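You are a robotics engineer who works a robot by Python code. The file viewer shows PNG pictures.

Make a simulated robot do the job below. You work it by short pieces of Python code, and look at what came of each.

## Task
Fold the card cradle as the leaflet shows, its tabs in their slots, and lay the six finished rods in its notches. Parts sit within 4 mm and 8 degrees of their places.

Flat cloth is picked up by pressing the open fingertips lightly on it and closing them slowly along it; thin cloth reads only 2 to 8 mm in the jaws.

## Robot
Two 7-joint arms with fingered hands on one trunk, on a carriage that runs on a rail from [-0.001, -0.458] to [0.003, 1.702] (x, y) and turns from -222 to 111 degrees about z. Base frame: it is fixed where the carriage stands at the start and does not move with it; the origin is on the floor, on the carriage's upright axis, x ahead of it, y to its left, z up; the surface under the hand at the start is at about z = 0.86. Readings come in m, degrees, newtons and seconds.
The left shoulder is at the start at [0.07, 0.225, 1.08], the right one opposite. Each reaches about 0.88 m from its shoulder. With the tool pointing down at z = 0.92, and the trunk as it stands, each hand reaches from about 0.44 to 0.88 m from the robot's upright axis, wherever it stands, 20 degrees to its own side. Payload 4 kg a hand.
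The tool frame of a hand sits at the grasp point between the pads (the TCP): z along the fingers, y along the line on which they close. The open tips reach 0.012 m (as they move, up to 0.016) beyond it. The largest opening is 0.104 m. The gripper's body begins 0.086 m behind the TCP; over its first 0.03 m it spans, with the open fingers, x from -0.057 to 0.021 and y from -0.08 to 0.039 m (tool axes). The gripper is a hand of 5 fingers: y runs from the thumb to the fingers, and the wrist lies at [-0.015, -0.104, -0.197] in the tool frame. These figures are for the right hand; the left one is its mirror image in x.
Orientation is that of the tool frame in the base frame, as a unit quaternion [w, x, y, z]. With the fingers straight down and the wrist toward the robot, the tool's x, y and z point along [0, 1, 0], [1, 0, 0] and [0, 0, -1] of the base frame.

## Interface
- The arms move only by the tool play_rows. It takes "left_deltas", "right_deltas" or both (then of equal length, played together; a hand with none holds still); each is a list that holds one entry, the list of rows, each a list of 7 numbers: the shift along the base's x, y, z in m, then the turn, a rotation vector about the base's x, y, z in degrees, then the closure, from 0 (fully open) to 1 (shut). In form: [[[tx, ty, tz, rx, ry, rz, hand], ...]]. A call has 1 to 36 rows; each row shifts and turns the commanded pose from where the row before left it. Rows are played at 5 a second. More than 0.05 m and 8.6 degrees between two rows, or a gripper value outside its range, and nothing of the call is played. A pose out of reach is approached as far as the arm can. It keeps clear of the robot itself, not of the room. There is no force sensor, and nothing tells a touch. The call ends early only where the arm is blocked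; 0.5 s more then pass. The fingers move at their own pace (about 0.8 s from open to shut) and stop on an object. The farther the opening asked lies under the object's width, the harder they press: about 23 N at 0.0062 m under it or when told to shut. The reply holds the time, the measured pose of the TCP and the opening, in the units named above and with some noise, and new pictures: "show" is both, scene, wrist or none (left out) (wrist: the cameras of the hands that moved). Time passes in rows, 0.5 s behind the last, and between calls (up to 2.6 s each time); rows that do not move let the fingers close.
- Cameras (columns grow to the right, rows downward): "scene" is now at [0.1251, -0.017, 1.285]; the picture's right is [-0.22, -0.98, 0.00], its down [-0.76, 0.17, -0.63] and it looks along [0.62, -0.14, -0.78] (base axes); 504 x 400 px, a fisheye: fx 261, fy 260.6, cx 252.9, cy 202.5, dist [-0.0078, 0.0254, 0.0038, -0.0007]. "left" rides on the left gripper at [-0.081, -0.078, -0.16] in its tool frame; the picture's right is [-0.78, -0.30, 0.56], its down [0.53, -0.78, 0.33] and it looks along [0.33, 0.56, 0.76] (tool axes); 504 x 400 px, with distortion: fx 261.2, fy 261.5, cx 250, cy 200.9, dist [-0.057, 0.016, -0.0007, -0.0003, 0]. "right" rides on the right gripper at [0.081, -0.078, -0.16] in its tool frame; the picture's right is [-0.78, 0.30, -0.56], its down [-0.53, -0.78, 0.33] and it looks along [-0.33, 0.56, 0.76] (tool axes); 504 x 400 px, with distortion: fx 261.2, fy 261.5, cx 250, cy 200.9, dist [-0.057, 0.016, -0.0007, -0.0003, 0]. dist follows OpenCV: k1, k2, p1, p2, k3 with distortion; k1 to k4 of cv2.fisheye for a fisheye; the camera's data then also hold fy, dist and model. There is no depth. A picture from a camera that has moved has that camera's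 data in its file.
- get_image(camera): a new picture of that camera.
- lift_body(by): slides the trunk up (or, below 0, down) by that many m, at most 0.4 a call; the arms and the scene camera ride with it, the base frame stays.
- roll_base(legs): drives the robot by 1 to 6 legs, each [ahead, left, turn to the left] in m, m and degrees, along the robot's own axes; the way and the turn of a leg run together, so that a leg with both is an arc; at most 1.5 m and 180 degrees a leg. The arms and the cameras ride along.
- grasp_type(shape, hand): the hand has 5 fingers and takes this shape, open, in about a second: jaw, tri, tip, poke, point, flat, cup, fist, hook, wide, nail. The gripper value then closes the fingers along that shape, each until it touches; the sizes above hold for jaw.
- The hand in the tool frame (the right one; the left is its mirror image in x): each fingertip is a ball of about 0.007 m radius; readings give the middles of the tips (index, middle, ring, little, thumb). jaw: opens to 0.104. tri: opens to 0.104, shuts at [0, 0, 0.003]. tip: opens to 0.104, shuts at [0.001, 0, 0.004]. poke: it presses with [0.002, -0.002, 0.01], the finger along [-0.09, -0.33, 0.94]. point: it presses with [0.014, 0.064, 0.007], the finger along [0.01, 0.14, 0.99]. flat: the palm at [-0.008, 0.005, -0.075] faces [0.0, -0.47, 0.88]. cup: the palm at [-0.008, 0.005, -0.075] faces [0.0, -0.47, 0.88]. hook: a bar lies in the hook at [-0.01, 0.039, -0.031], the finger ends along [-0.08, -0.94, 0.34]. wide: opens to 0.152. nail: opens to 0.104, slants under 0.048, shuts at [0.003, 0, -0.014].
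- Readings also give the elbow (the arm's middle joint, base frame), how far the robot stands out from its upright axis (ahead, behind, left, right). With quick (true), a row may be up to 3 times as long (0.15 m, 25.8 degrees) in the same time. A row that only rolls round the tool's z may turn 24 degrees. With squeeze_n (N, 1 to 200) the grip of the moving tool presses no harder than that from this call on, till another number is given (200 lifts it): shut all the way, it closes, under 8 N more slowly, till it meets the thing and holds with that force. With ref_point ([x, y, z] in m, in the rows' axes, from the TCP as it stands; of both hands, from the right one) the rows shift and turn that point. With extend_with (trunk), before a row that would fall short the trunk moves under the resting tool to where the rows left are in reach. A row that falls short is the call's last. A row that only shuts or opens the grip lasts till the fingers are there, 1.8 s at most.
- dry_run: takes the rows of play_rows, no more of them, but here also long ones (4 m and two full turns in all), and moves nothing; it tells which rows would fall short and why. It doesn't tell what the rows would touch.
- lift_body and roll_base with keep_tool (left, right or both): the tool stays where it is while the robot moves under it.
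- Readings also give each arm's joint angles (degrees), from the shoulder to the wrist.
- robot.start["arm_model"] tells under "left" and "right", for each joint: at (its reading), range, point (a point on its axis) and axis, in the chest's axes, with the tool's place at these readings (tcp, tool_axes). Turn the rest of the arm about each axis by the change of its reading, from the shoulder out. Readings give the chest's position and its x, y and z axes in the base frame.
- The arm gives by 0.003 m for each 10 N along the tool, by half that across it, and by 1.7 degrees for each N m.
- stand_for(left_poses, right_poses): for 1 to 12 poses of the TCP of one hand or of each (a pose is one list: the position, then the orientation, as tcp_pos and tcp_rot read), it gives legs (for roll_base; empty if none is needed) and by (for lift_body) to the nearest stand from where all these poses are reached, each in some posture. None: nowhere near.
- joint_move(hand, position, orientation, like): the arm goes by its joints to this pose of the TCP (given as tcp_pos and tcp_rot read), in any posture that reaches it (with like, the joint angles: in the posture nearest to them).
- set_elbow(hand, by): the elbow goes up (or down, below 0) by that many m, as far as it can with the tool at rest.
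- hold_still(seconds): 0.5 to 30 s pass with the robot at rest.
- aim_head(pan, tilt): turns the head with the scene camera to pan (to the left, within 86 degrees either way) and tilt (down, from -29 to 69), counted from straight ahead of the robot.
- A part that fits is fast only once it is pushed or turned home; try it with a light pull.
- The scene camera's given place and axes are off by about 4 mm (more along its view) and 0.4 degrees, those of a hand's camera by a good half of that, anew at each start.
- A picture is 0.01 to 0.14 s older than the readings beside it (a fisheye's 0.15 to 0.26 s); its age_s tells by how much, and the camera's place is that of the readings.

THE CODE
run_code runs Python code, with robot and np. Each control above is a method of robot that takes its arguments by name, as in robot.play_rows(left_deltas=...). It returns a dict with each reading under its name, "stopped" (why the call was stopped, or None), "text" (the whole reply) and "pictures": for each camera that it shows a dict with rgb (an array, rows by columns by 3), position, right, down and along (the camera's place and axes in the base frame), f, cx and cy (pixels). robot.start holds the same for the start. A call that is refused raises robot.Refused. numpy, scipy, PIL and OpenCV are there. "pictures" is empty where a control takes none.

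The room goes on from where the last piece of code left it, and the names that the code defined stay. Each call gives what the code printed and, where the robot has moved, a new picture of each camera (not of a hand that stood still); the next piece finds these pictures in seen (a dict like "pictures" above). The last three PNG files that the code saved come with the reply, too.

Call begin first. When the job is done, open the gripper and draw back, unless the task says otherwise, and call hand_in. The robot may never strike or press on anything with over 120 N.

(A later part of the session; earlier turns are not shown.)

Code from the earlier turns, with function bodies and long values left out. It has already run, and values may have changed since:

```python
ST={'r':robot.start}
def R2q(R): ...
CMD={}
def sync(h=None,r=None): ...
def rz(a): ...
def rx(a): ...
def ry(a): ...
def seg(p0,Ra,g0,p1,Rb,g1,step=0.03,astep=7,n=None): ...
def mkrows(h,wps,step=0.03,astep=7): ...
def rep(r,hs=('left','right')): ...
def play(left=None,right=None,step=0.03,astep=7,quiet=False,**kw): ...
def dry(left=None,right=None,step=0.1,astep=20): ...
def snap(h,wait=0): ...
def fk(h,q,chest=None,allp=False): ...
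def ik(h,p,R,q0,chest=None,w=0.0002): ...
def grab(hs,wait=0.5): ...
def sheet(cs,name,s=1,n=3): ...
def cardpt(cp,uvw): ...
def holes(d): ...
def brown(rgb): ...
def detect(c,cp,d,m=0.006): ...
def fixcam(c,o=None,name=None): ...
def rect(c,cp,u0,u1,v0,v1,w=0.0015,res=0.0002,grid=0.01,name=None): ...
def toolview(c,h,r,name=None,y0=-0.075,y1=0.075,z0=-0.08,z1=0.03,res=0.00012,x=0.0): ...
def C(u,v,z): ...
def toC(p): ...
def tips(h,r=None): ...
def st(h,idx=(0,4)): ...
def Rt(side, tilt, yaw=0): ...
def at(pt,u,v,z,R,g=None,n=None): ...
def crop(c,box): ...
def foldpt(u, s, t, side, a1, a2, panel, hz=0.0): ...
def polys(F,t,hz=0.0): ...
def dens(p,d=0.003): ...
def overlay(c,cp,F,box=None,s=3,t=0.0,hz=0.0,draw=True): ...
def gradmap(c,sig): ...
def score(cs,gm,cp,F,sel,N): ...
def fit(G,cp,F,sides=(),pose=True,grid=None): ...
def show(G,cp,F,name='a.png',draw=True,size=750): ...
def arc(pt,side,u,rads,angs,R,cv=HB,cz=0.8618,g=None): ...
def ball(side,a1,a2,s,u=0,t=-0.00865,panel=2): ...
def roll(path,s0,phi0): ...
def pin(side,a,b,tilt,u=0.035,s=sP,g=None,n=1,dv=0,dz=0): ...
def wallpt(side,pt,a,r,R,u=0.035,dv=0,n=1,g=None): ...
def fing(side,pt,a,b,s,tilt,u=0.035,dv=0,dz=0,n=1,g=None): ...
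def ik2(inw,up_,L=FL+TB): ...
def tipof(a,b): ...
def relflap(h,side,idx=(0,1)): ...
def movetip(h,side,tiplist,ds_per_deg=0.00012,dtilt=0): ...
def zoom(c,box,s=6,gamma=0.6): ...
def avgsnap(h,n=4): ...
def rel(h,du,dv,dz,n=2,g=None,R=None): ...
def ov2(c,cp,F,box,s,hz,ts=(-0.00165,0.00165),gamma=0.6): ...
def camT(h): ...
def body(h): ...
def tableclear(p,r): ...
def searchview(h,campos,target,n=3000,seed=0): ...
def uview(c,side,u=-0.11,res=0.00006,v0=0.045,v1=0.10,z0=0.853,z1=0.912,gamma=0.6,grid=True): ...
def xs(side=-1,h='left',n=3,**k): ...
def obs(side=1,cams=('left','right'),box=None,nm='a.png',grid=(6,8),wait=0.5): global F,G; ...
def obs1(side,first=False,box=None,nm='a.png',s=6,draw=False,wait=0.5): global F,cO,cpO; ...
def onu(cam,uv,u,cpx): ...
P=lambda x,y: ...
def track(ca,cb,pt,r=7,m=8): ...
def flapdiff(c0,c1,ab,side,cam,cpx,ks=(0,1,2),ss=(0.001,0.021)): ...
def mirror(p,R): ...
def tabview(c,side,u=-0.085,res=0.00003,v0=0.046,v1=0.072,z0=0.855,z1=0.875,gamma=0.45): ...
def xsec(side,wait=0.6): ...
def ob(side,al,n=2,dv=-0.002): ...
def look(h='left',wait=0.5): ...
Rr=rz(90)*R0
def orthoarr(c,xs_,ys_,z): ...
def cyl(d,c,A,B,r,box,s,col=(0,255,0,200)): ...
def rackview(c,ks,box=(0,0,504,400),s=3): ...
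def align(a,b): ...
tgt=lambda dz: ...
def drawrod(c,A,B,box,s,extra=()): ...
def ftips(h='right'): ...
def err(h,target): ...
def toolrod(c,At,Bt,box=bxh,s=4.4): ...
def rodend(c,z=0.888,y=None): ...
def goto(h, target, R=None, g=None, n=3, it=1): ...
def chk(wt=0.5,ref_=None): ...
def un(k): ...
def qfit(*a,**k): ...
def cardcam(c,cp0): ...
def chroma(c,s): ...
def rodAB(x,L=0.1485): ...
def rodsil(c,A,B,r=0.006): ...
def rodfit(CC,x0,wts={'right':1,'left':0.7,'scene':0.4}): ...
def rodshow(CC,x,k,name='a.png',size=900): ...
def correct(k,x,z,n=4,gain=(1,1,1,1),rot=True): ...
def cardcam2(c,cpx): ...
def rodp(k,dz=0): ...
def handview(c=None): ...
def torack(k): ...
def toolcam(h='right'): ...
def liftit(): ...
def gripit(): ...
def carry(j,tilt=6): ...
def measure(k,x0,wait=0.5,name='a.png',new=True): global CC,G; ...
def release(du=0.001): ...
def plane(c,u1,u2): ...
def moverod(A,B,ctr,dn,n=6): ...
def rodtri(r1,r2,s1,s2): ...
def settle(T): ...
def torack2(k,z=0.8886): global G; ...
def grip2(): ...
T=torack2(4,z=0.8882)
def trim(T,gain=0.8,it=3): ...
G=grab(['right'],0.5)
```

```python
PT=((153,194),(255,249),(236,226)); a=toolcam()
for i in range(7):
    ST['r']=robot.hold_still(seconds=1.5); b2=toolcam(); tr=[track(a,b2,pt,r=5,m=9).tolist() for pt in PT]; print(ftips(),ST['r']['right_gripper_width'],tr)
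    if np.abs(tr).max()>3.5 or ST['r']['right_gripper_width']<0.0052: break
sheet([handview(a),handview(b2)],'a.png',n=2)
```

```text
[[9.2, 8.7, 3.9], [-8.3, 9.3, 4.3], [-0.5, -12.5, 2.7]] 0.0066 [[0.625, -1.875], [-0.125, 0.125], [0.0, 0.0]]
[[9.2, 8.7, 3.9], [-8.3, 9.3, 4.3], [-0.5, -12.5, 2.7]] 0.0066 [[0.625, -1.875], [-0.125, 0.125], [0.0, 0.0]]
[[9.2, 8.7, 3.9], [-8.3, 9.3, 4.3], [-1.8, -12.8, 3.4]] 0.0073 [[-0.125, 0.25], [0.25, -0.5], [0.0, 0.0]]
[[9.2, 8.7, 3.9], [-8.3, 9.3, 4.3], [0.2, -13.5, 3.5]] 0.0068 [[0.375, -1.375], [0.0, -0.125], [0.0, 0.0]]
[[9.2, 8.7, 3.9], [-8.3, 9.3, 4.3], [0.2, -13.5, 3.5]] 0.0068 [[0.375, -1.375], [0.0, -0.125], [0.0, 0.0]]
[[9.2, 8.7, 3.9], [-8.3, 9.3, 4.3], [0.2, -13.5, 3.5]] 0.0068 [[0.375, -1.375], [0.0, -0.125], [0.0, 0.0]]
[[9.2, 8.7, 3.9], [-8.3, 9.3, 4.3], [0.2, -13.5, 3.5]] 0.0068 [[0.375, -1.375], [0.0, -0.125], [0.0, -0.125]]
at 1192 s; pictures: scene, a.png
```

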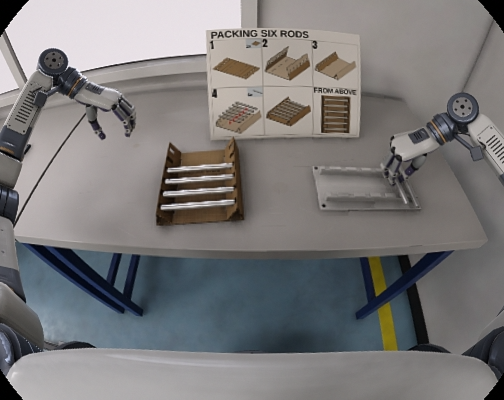

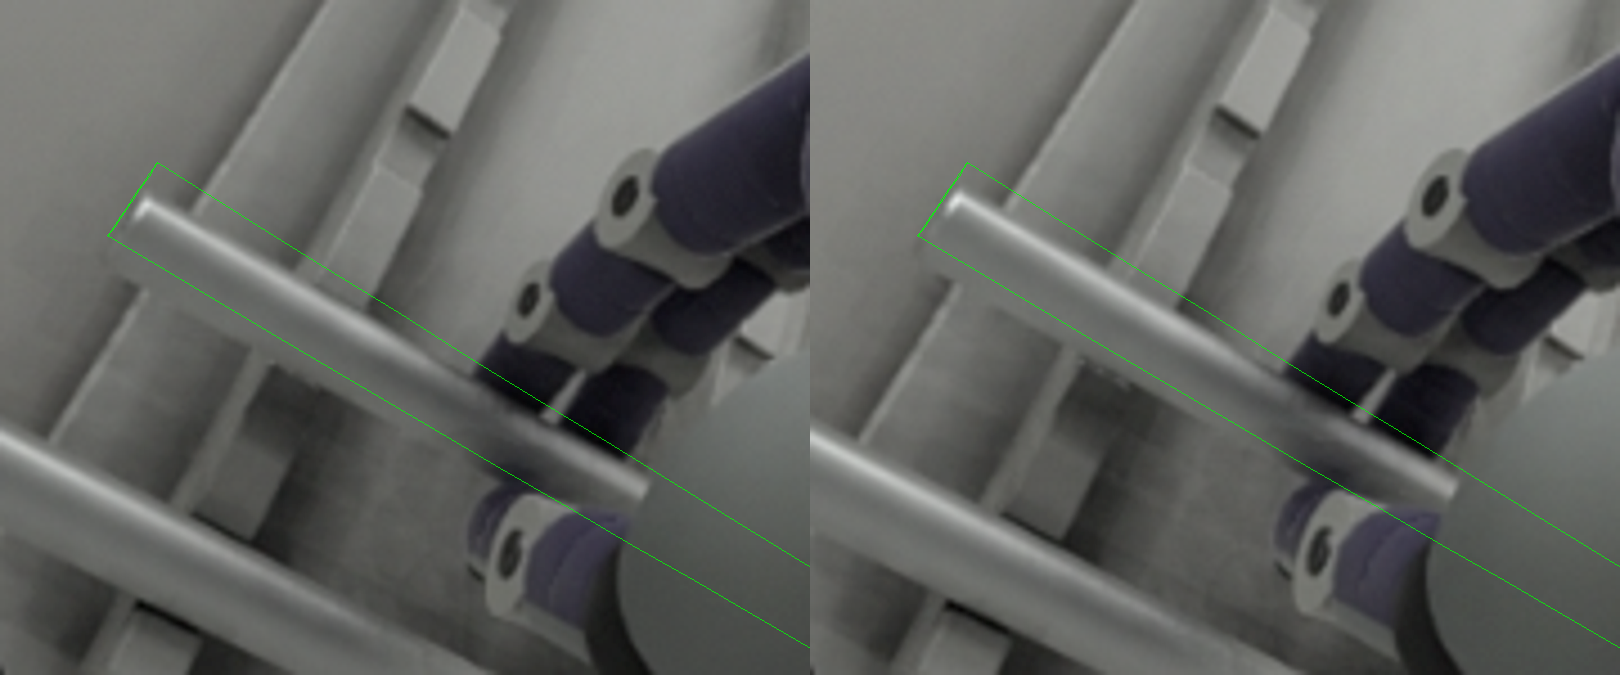

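```python
x=carry(4)
```

```text
[92.2, 1.5, -86.0, 80.9, 61.8, -85.1, 74.0]
cp {'right': [522.0, 122.9, 5.8], 'left': [519.1, 122.7, 5.9]}
rod du,v,z,yaw,pitch [ -4.1  -3.3 918.3   2.6   4. ] Lend [ -7.4  70.7 923.5] Rend [ -0.7 -77.3 913.2] tcp [ 49.5   0.2 916.8] [[9.2, 8.7, 3.9], [-8.3, 9.3, 4.3], [0.1, -12.0, 1.9]] 0.0077
at 1199 s; pictures: scene, right, left, a.png
```

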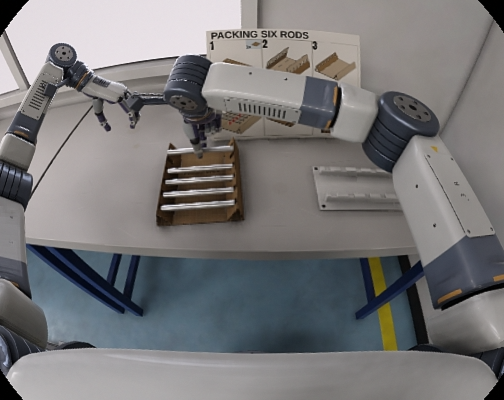

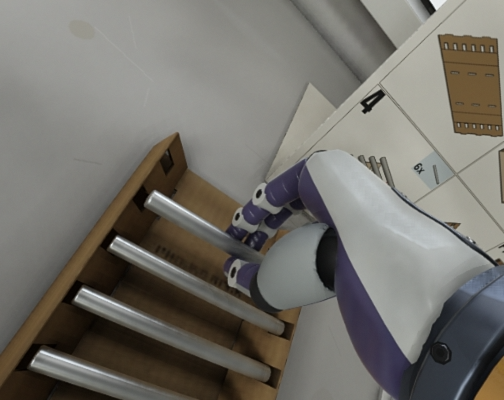

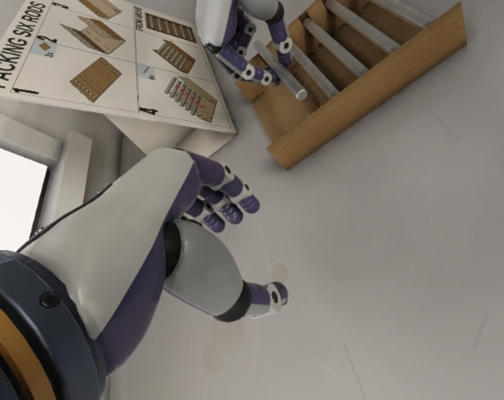

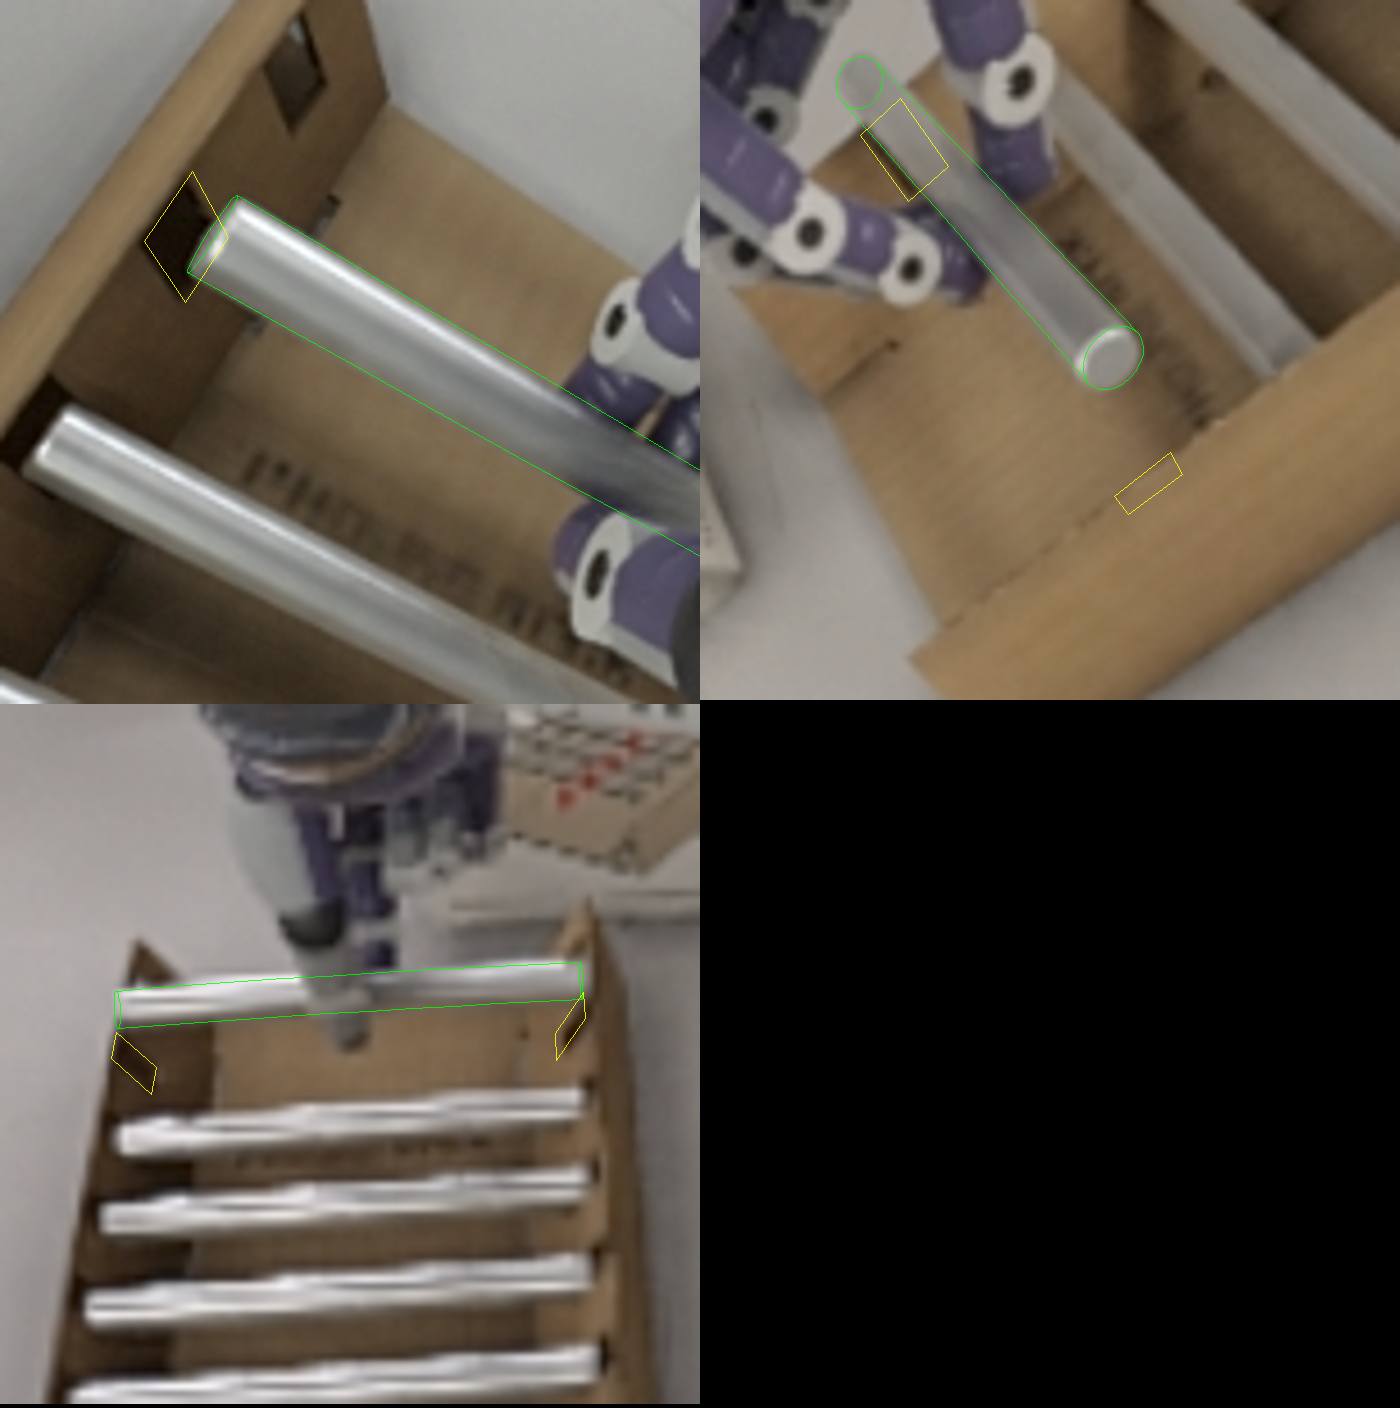

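```python
x0=correct(4,x,0.907,gain=(0.9,1,0.9,0.65)); x=measure(4,x0)
```

```text
cp {'right': [520.3, 122.4, 5.9], 'left': [519.4, 123.4, 6.0]}
rod du,v,z,yaw,pitch [ -0.9  -1.  909.1   0.   -0.1] Lend [ -0.9  73.3 908.9] Rend [ -0.8 -75.2 909.3] tcp [ 53.7   0.8 907.7] [[9.2, 8.7, 3.9], [-8.3, 9.3, 4.3], [0.1, -12.0, 1.9]] 0.0078
at 1201 s; pictures: scene, right, a.png
```

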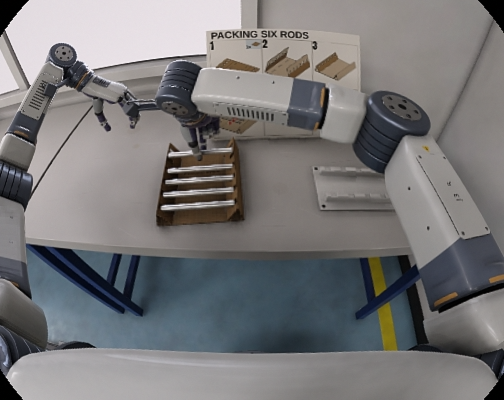

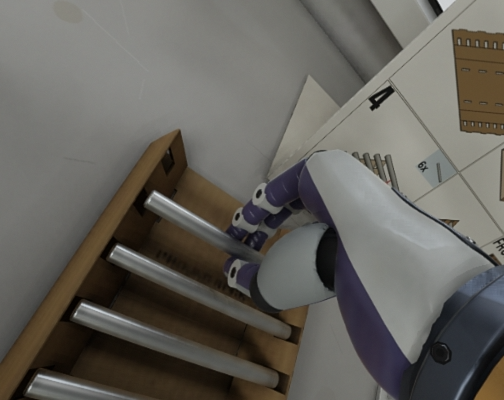

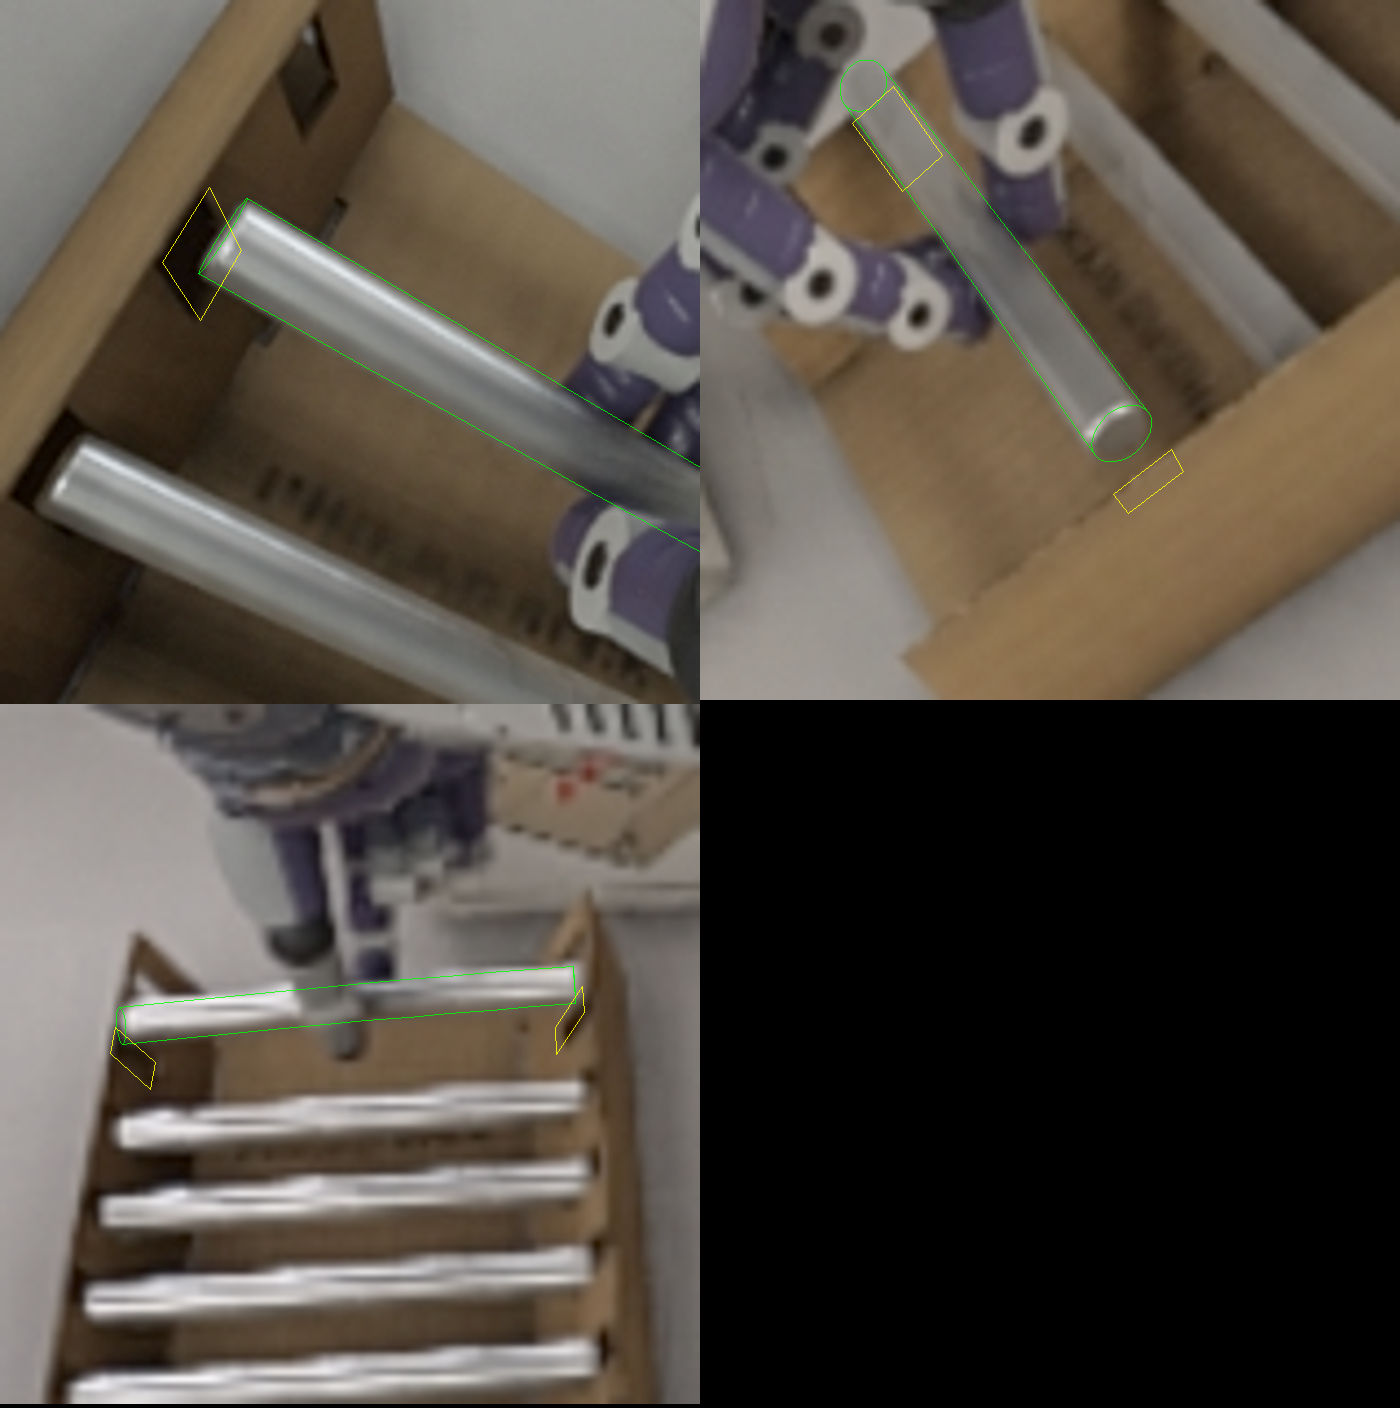

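```python
x0=correct(4,x,0.894,n=7,gain=(0.6,1.0,0.5,0)); x=measure(4,x0)
```

```text
cp {'right': [521.8, 122.6, 5.9], 'left': [519.1, 123.0, 5.8]}
rod du,v,z,yaw,pitch [  0.1  -1.3 896.1   0.3   0.7] Lend [ -0.3  73.  897. ] Rend [  0.5 -75.5 895.2] tcp [ 53.5   0.8 894.3] [[9.2, 8.7, 3.9], [-8.3, 9.3, 4.3], [0.1, -12.0, 1.9]] 0.0078
at 1203 s; pictures: scene, right, a.png
```

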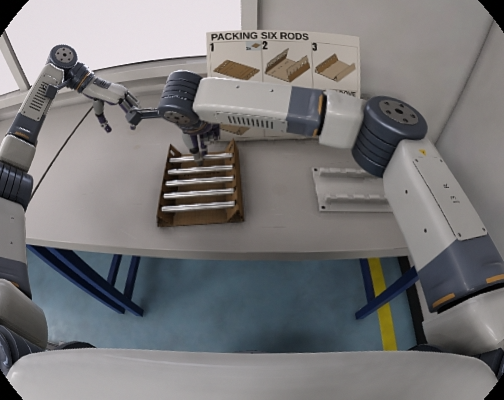

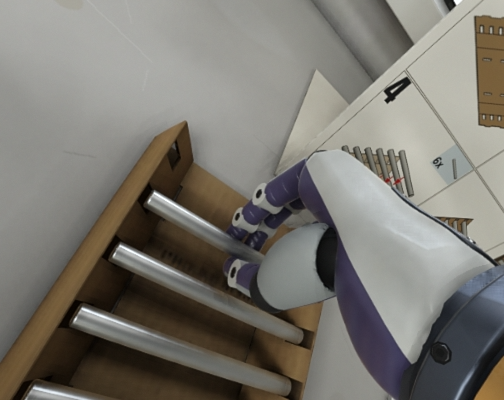

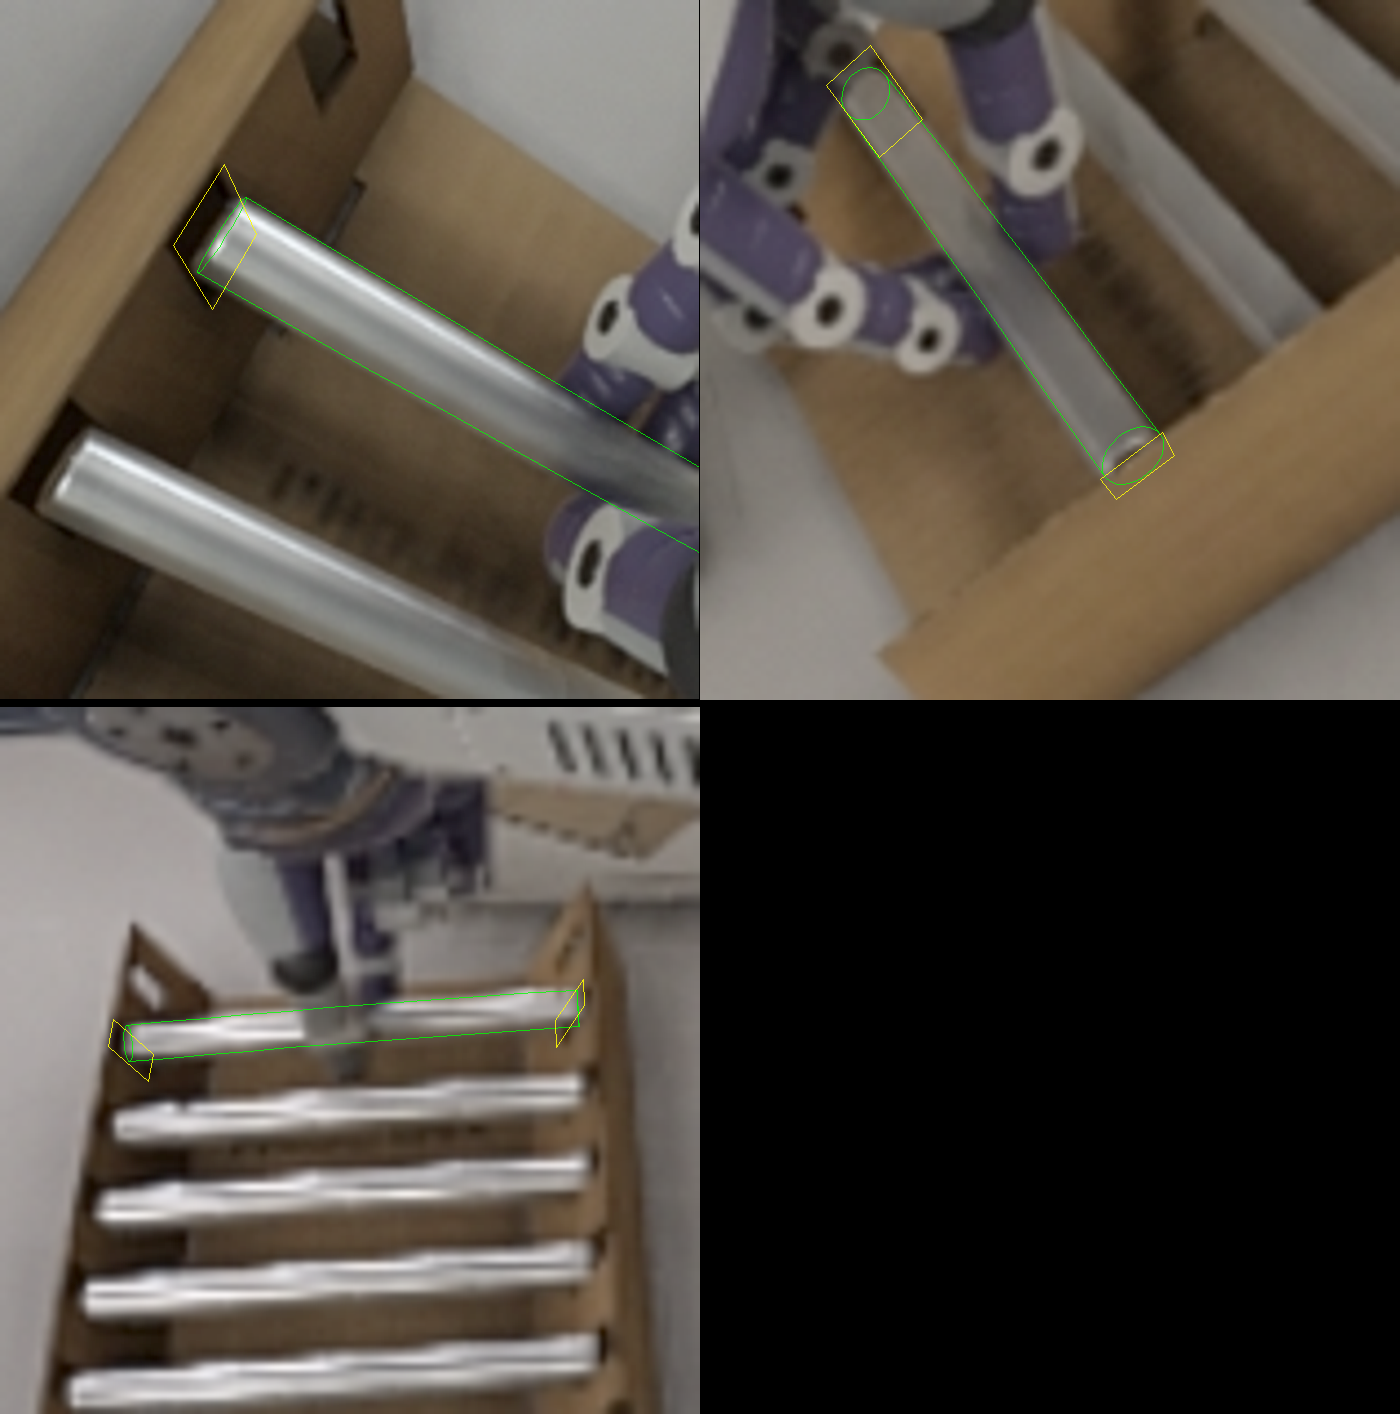

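```python
play(right=[rel('right',0,0.0014,-0.003,n=3)],quiet=True); x=measure(4,[un(4)*1000,0,893,0,0])
```

```text
cp {'right': [520.9, 121.8, 6.0], 'left': [519.2, 123.1, 6.0]}
rod du,v,z,yaw,pitch [  0.3   0.8 893.2  -0.    0. ] Lend [  0.3  75.1 893.3] Rend [  0.2 -73.4 893.2] tcp [ 54.1   3.3 890.1] [[9.2, 8.7, 3.9], [-8.3, 9.3, 4.3], [0.5, -11.2, 2.7]] 0.0078
at 1205 s; pictures: scene, right, a.png
```

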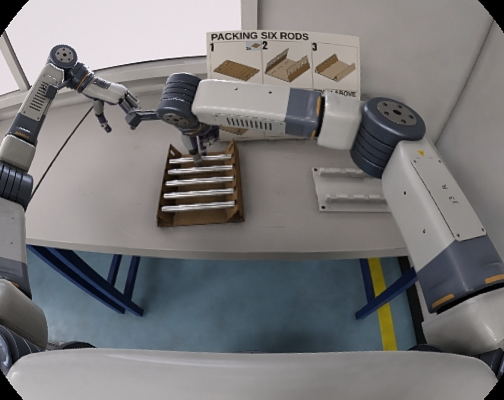

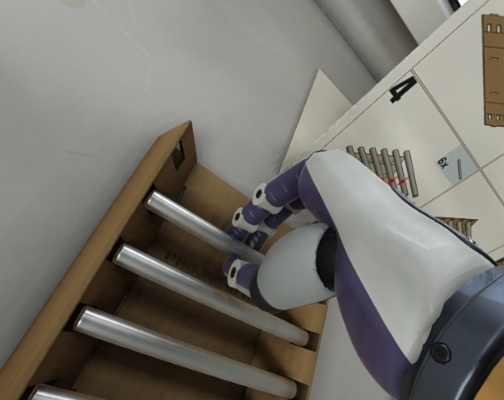

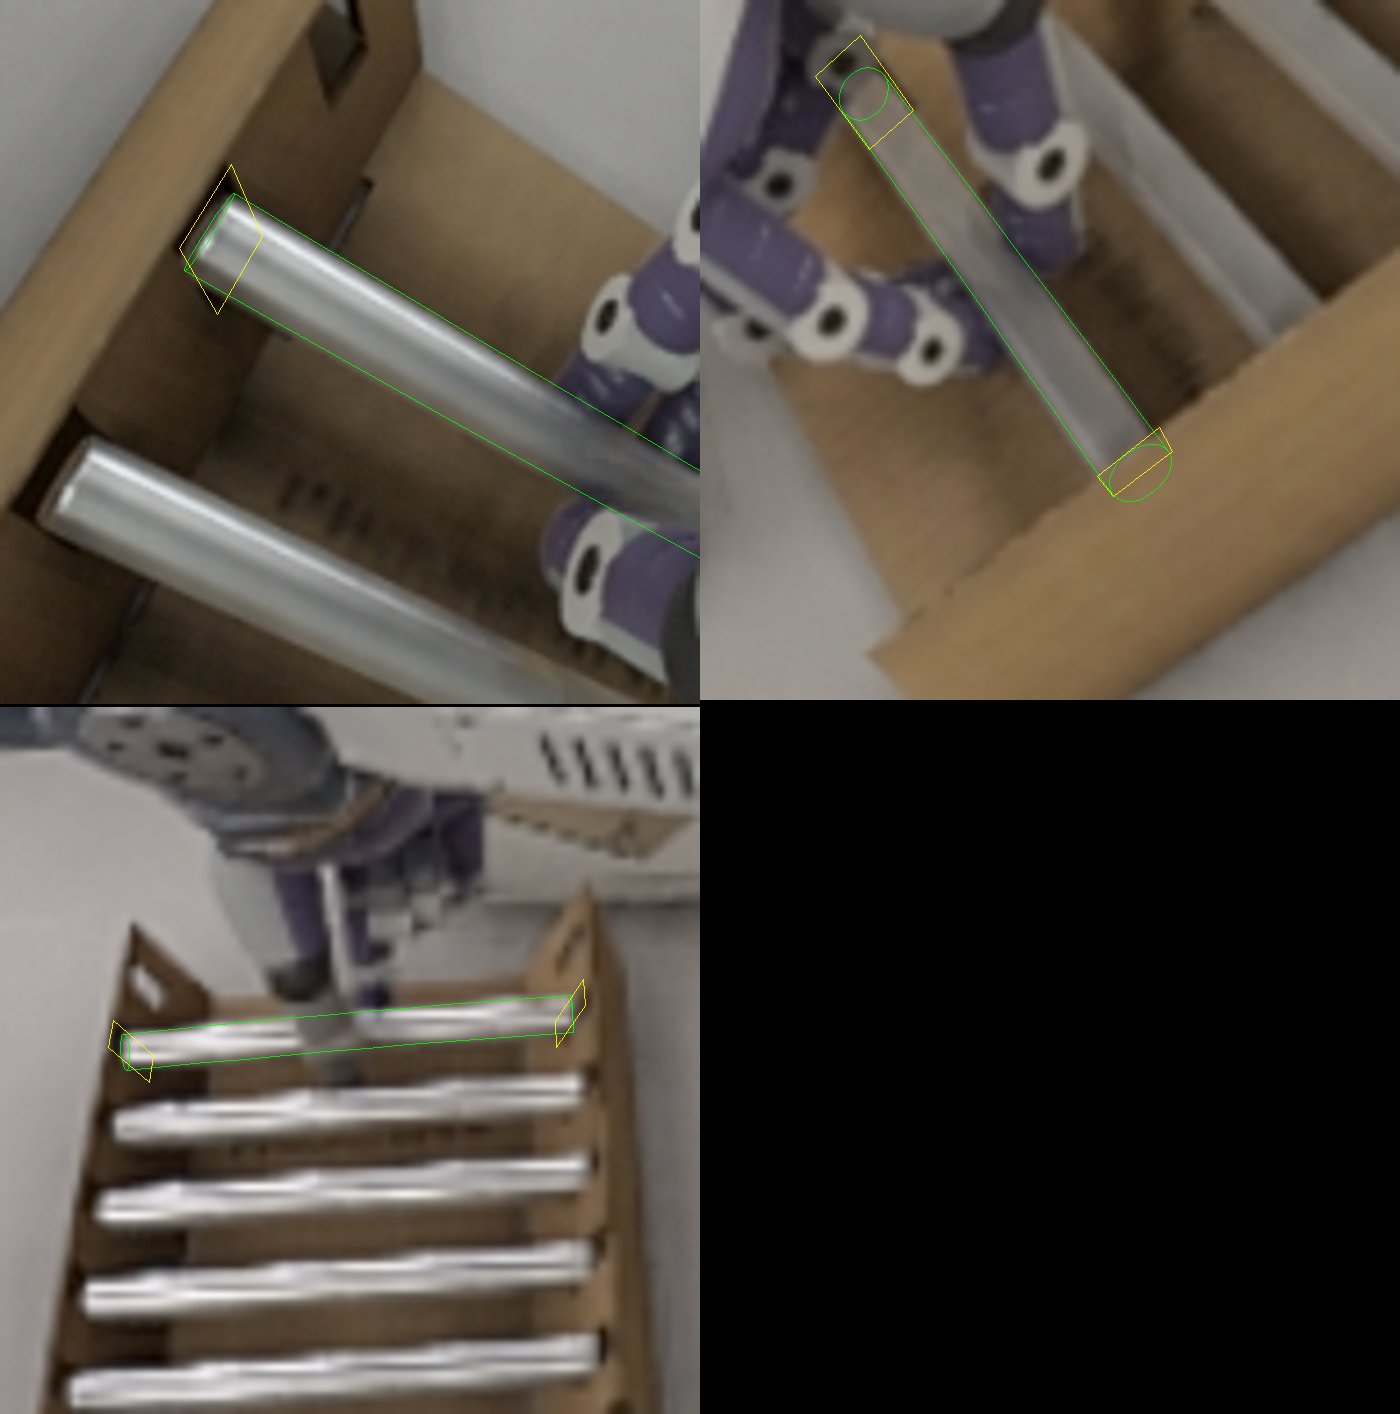

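```python
release(du=0.0005); x=measure(4,[un(4)*1000,0,891,0,0])
```

```text
cp {'right': [520.9, 121.1, 5.9], 'left': [519.3, 122.9, 5.9]}
rod du,v,z,yaw,pitch [  0.3   1.1 892.8   0.1   0.9] Lend [  0.2  75.3 894.1] Rend [  0.4 -73.1 891.6] tcp [ 54.3   3.  955.8] [[7.7, 17.9, 3.9], [-8.0, 17.8, 4.4], [-0.2, -18.0, 2.5]] 0.0215
at 1209 s; pictures: scene, right, a.png
```

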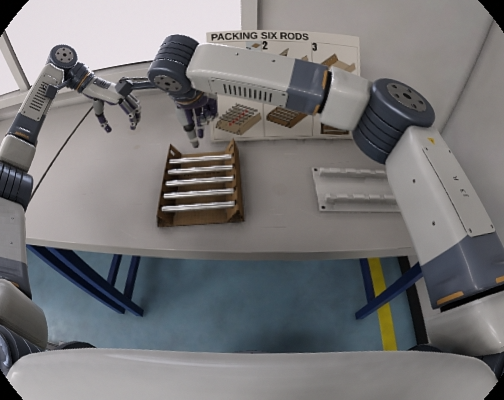

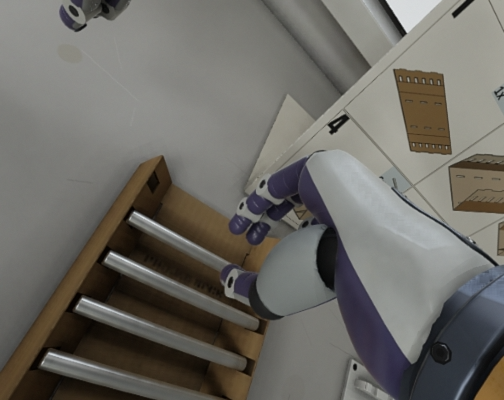

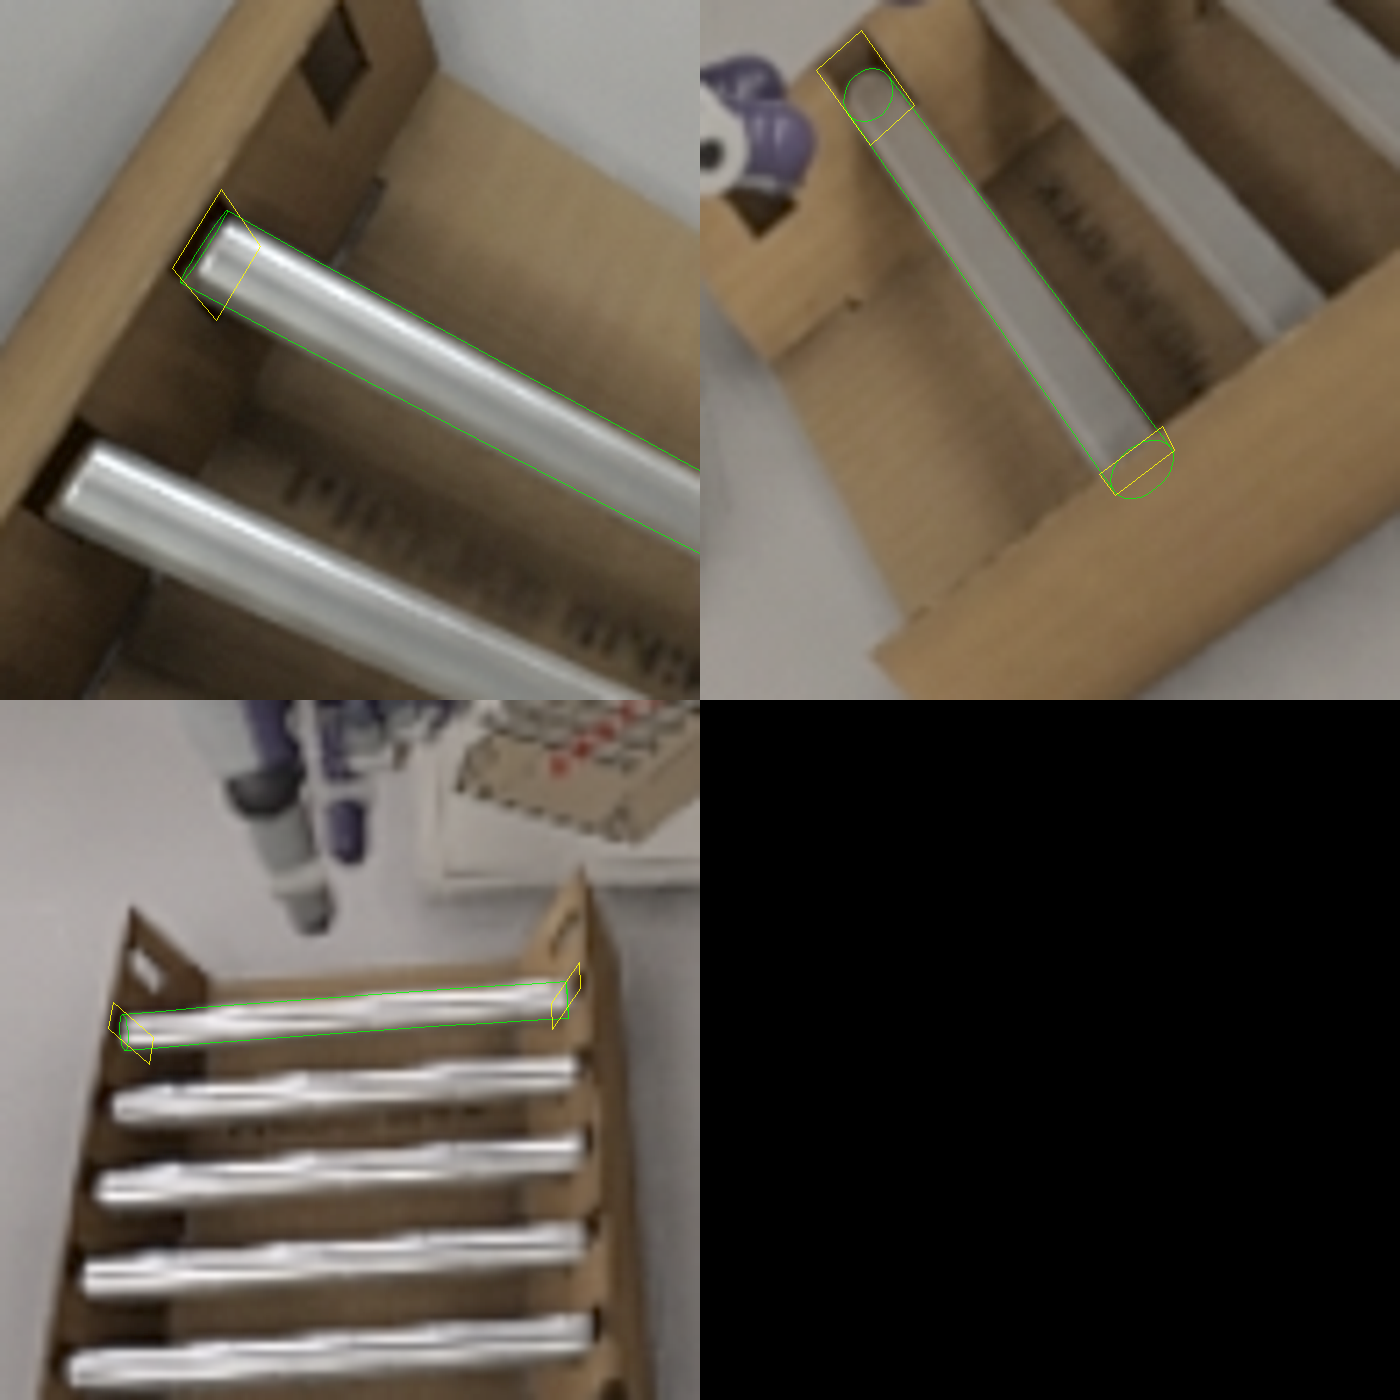

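```python
T=torack2(5,z=0.8882); print({k:v for k,v in ST['r'].items() if 'elbow' in k or 'stand' in k})
```

```text
err [[-1.1, 0.5, 1.6], [-1.0, 0.6, 1.6], [-1.1, 0.5, 1.5]] [73.2, 67.9, -65.8, 83.1, 119.0, -88.5, -74.5]
[[ 0.5007 -0.3508  0.8861]
 [ 0.5164 -0.3508  0.8855]
 [ 0.5338 -0.3765  0.9461]
 [ 0.5449 -0.3774  0.9513]
 [ 0.5088 -0.3867  0.8872]]
{'left_elbow': [0.3338, 0.4433, 1.0562], 'right_elbow': [0.2122, -0.5287, 1.0461], 'stands out': [0.698, 0.228, 1.919, 0.682]}
at 1218 s; pictures: scene, right, b.png
```

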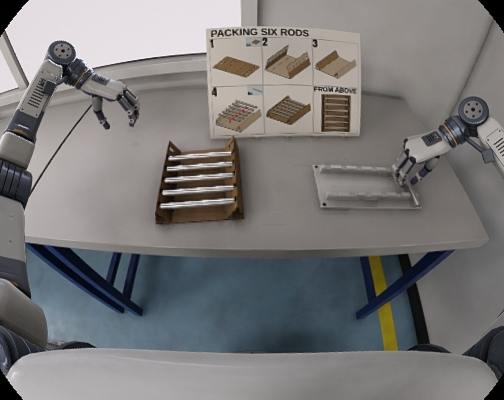

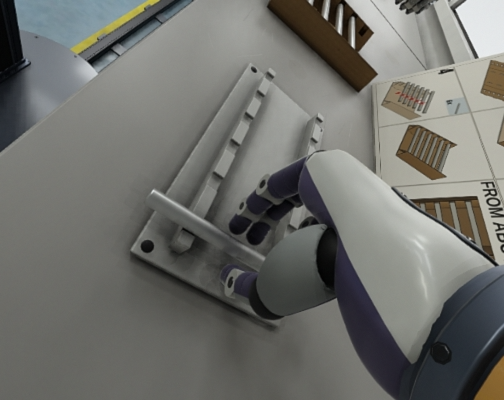

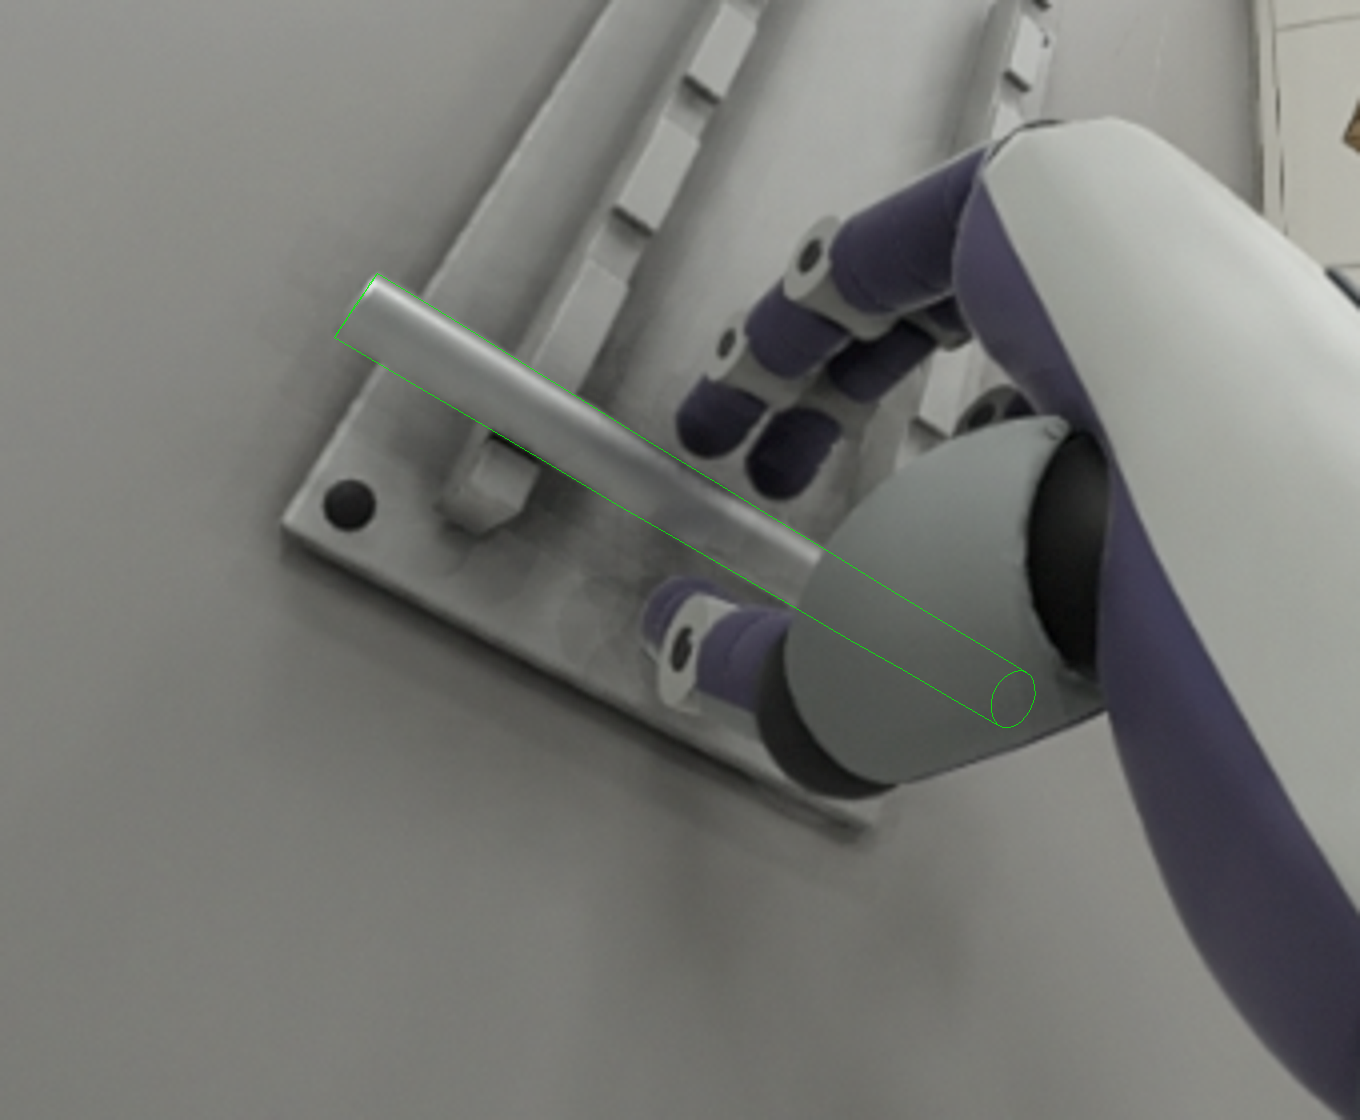

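```python
for i in range(5):
    e=err('right',T)
    if abs(e[2])<0.0007: break
    play(right=[(CMD['right']['p']-e*[0.3,0.4,0.6],None,None,2)],quiet=True); ST['r']=robot.hold_still(seconds=0.5); print((err('right',T)*1000).round(1))
e=err('right',T)
if abs(e[2])<0.0007 and abs(e[1])<0.0015 and abs(e[0])<0.0025: grip2()
```

```text
[-0.9 -1.2 -1.5]
[-0.7 -1.3 -0.5]
shut [[9.2, 7.3, 3.2], [-9.1, 8.8, 3.4], [-0.2, -11.8, 2.9]] 0.0042 [0.509, -0.3701, 0.8878]
width off
at 1222 s; pictures: scene, right, a.png
```

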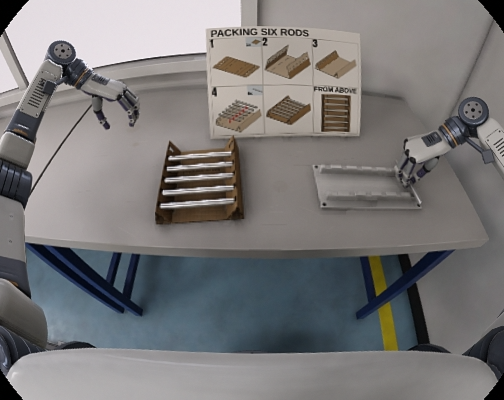

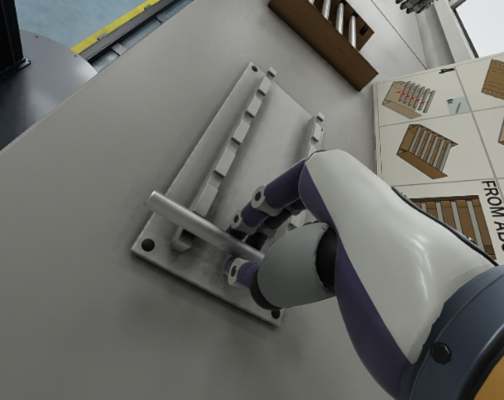

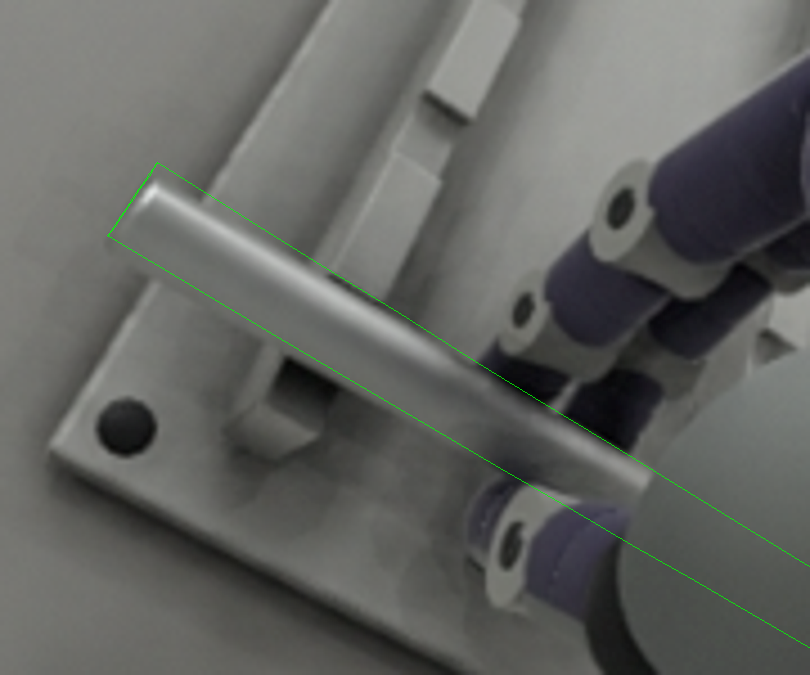

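```python
p=CMD['right']['p'].copy()
play(right=[(p,None,0.89,2),(p,None,0.845,2),(p+[0,0.0005,0.0012],Rr,0.80,2)],quiet=True)
G=grab(['right'],0.5); rackview(fixcam(G['right']),range(5,6),box=(60,120,400,400),s=4).save('b.png'); print(tips('right'),err('right',T))
```

```text
[[ 0.4999 -0.3508  0.8845]
 [ 0.5154 -0.3506  0.8846]
 [ 0.534  -0.3755  0.9441]
 [ 0.5449 -0.377   0.9505]
 [ 0.5083 -0.3865  0.8862]] [-0.0012  0.0006  0.0007]
at 1225 s; pictures: scene, right, b.png
```

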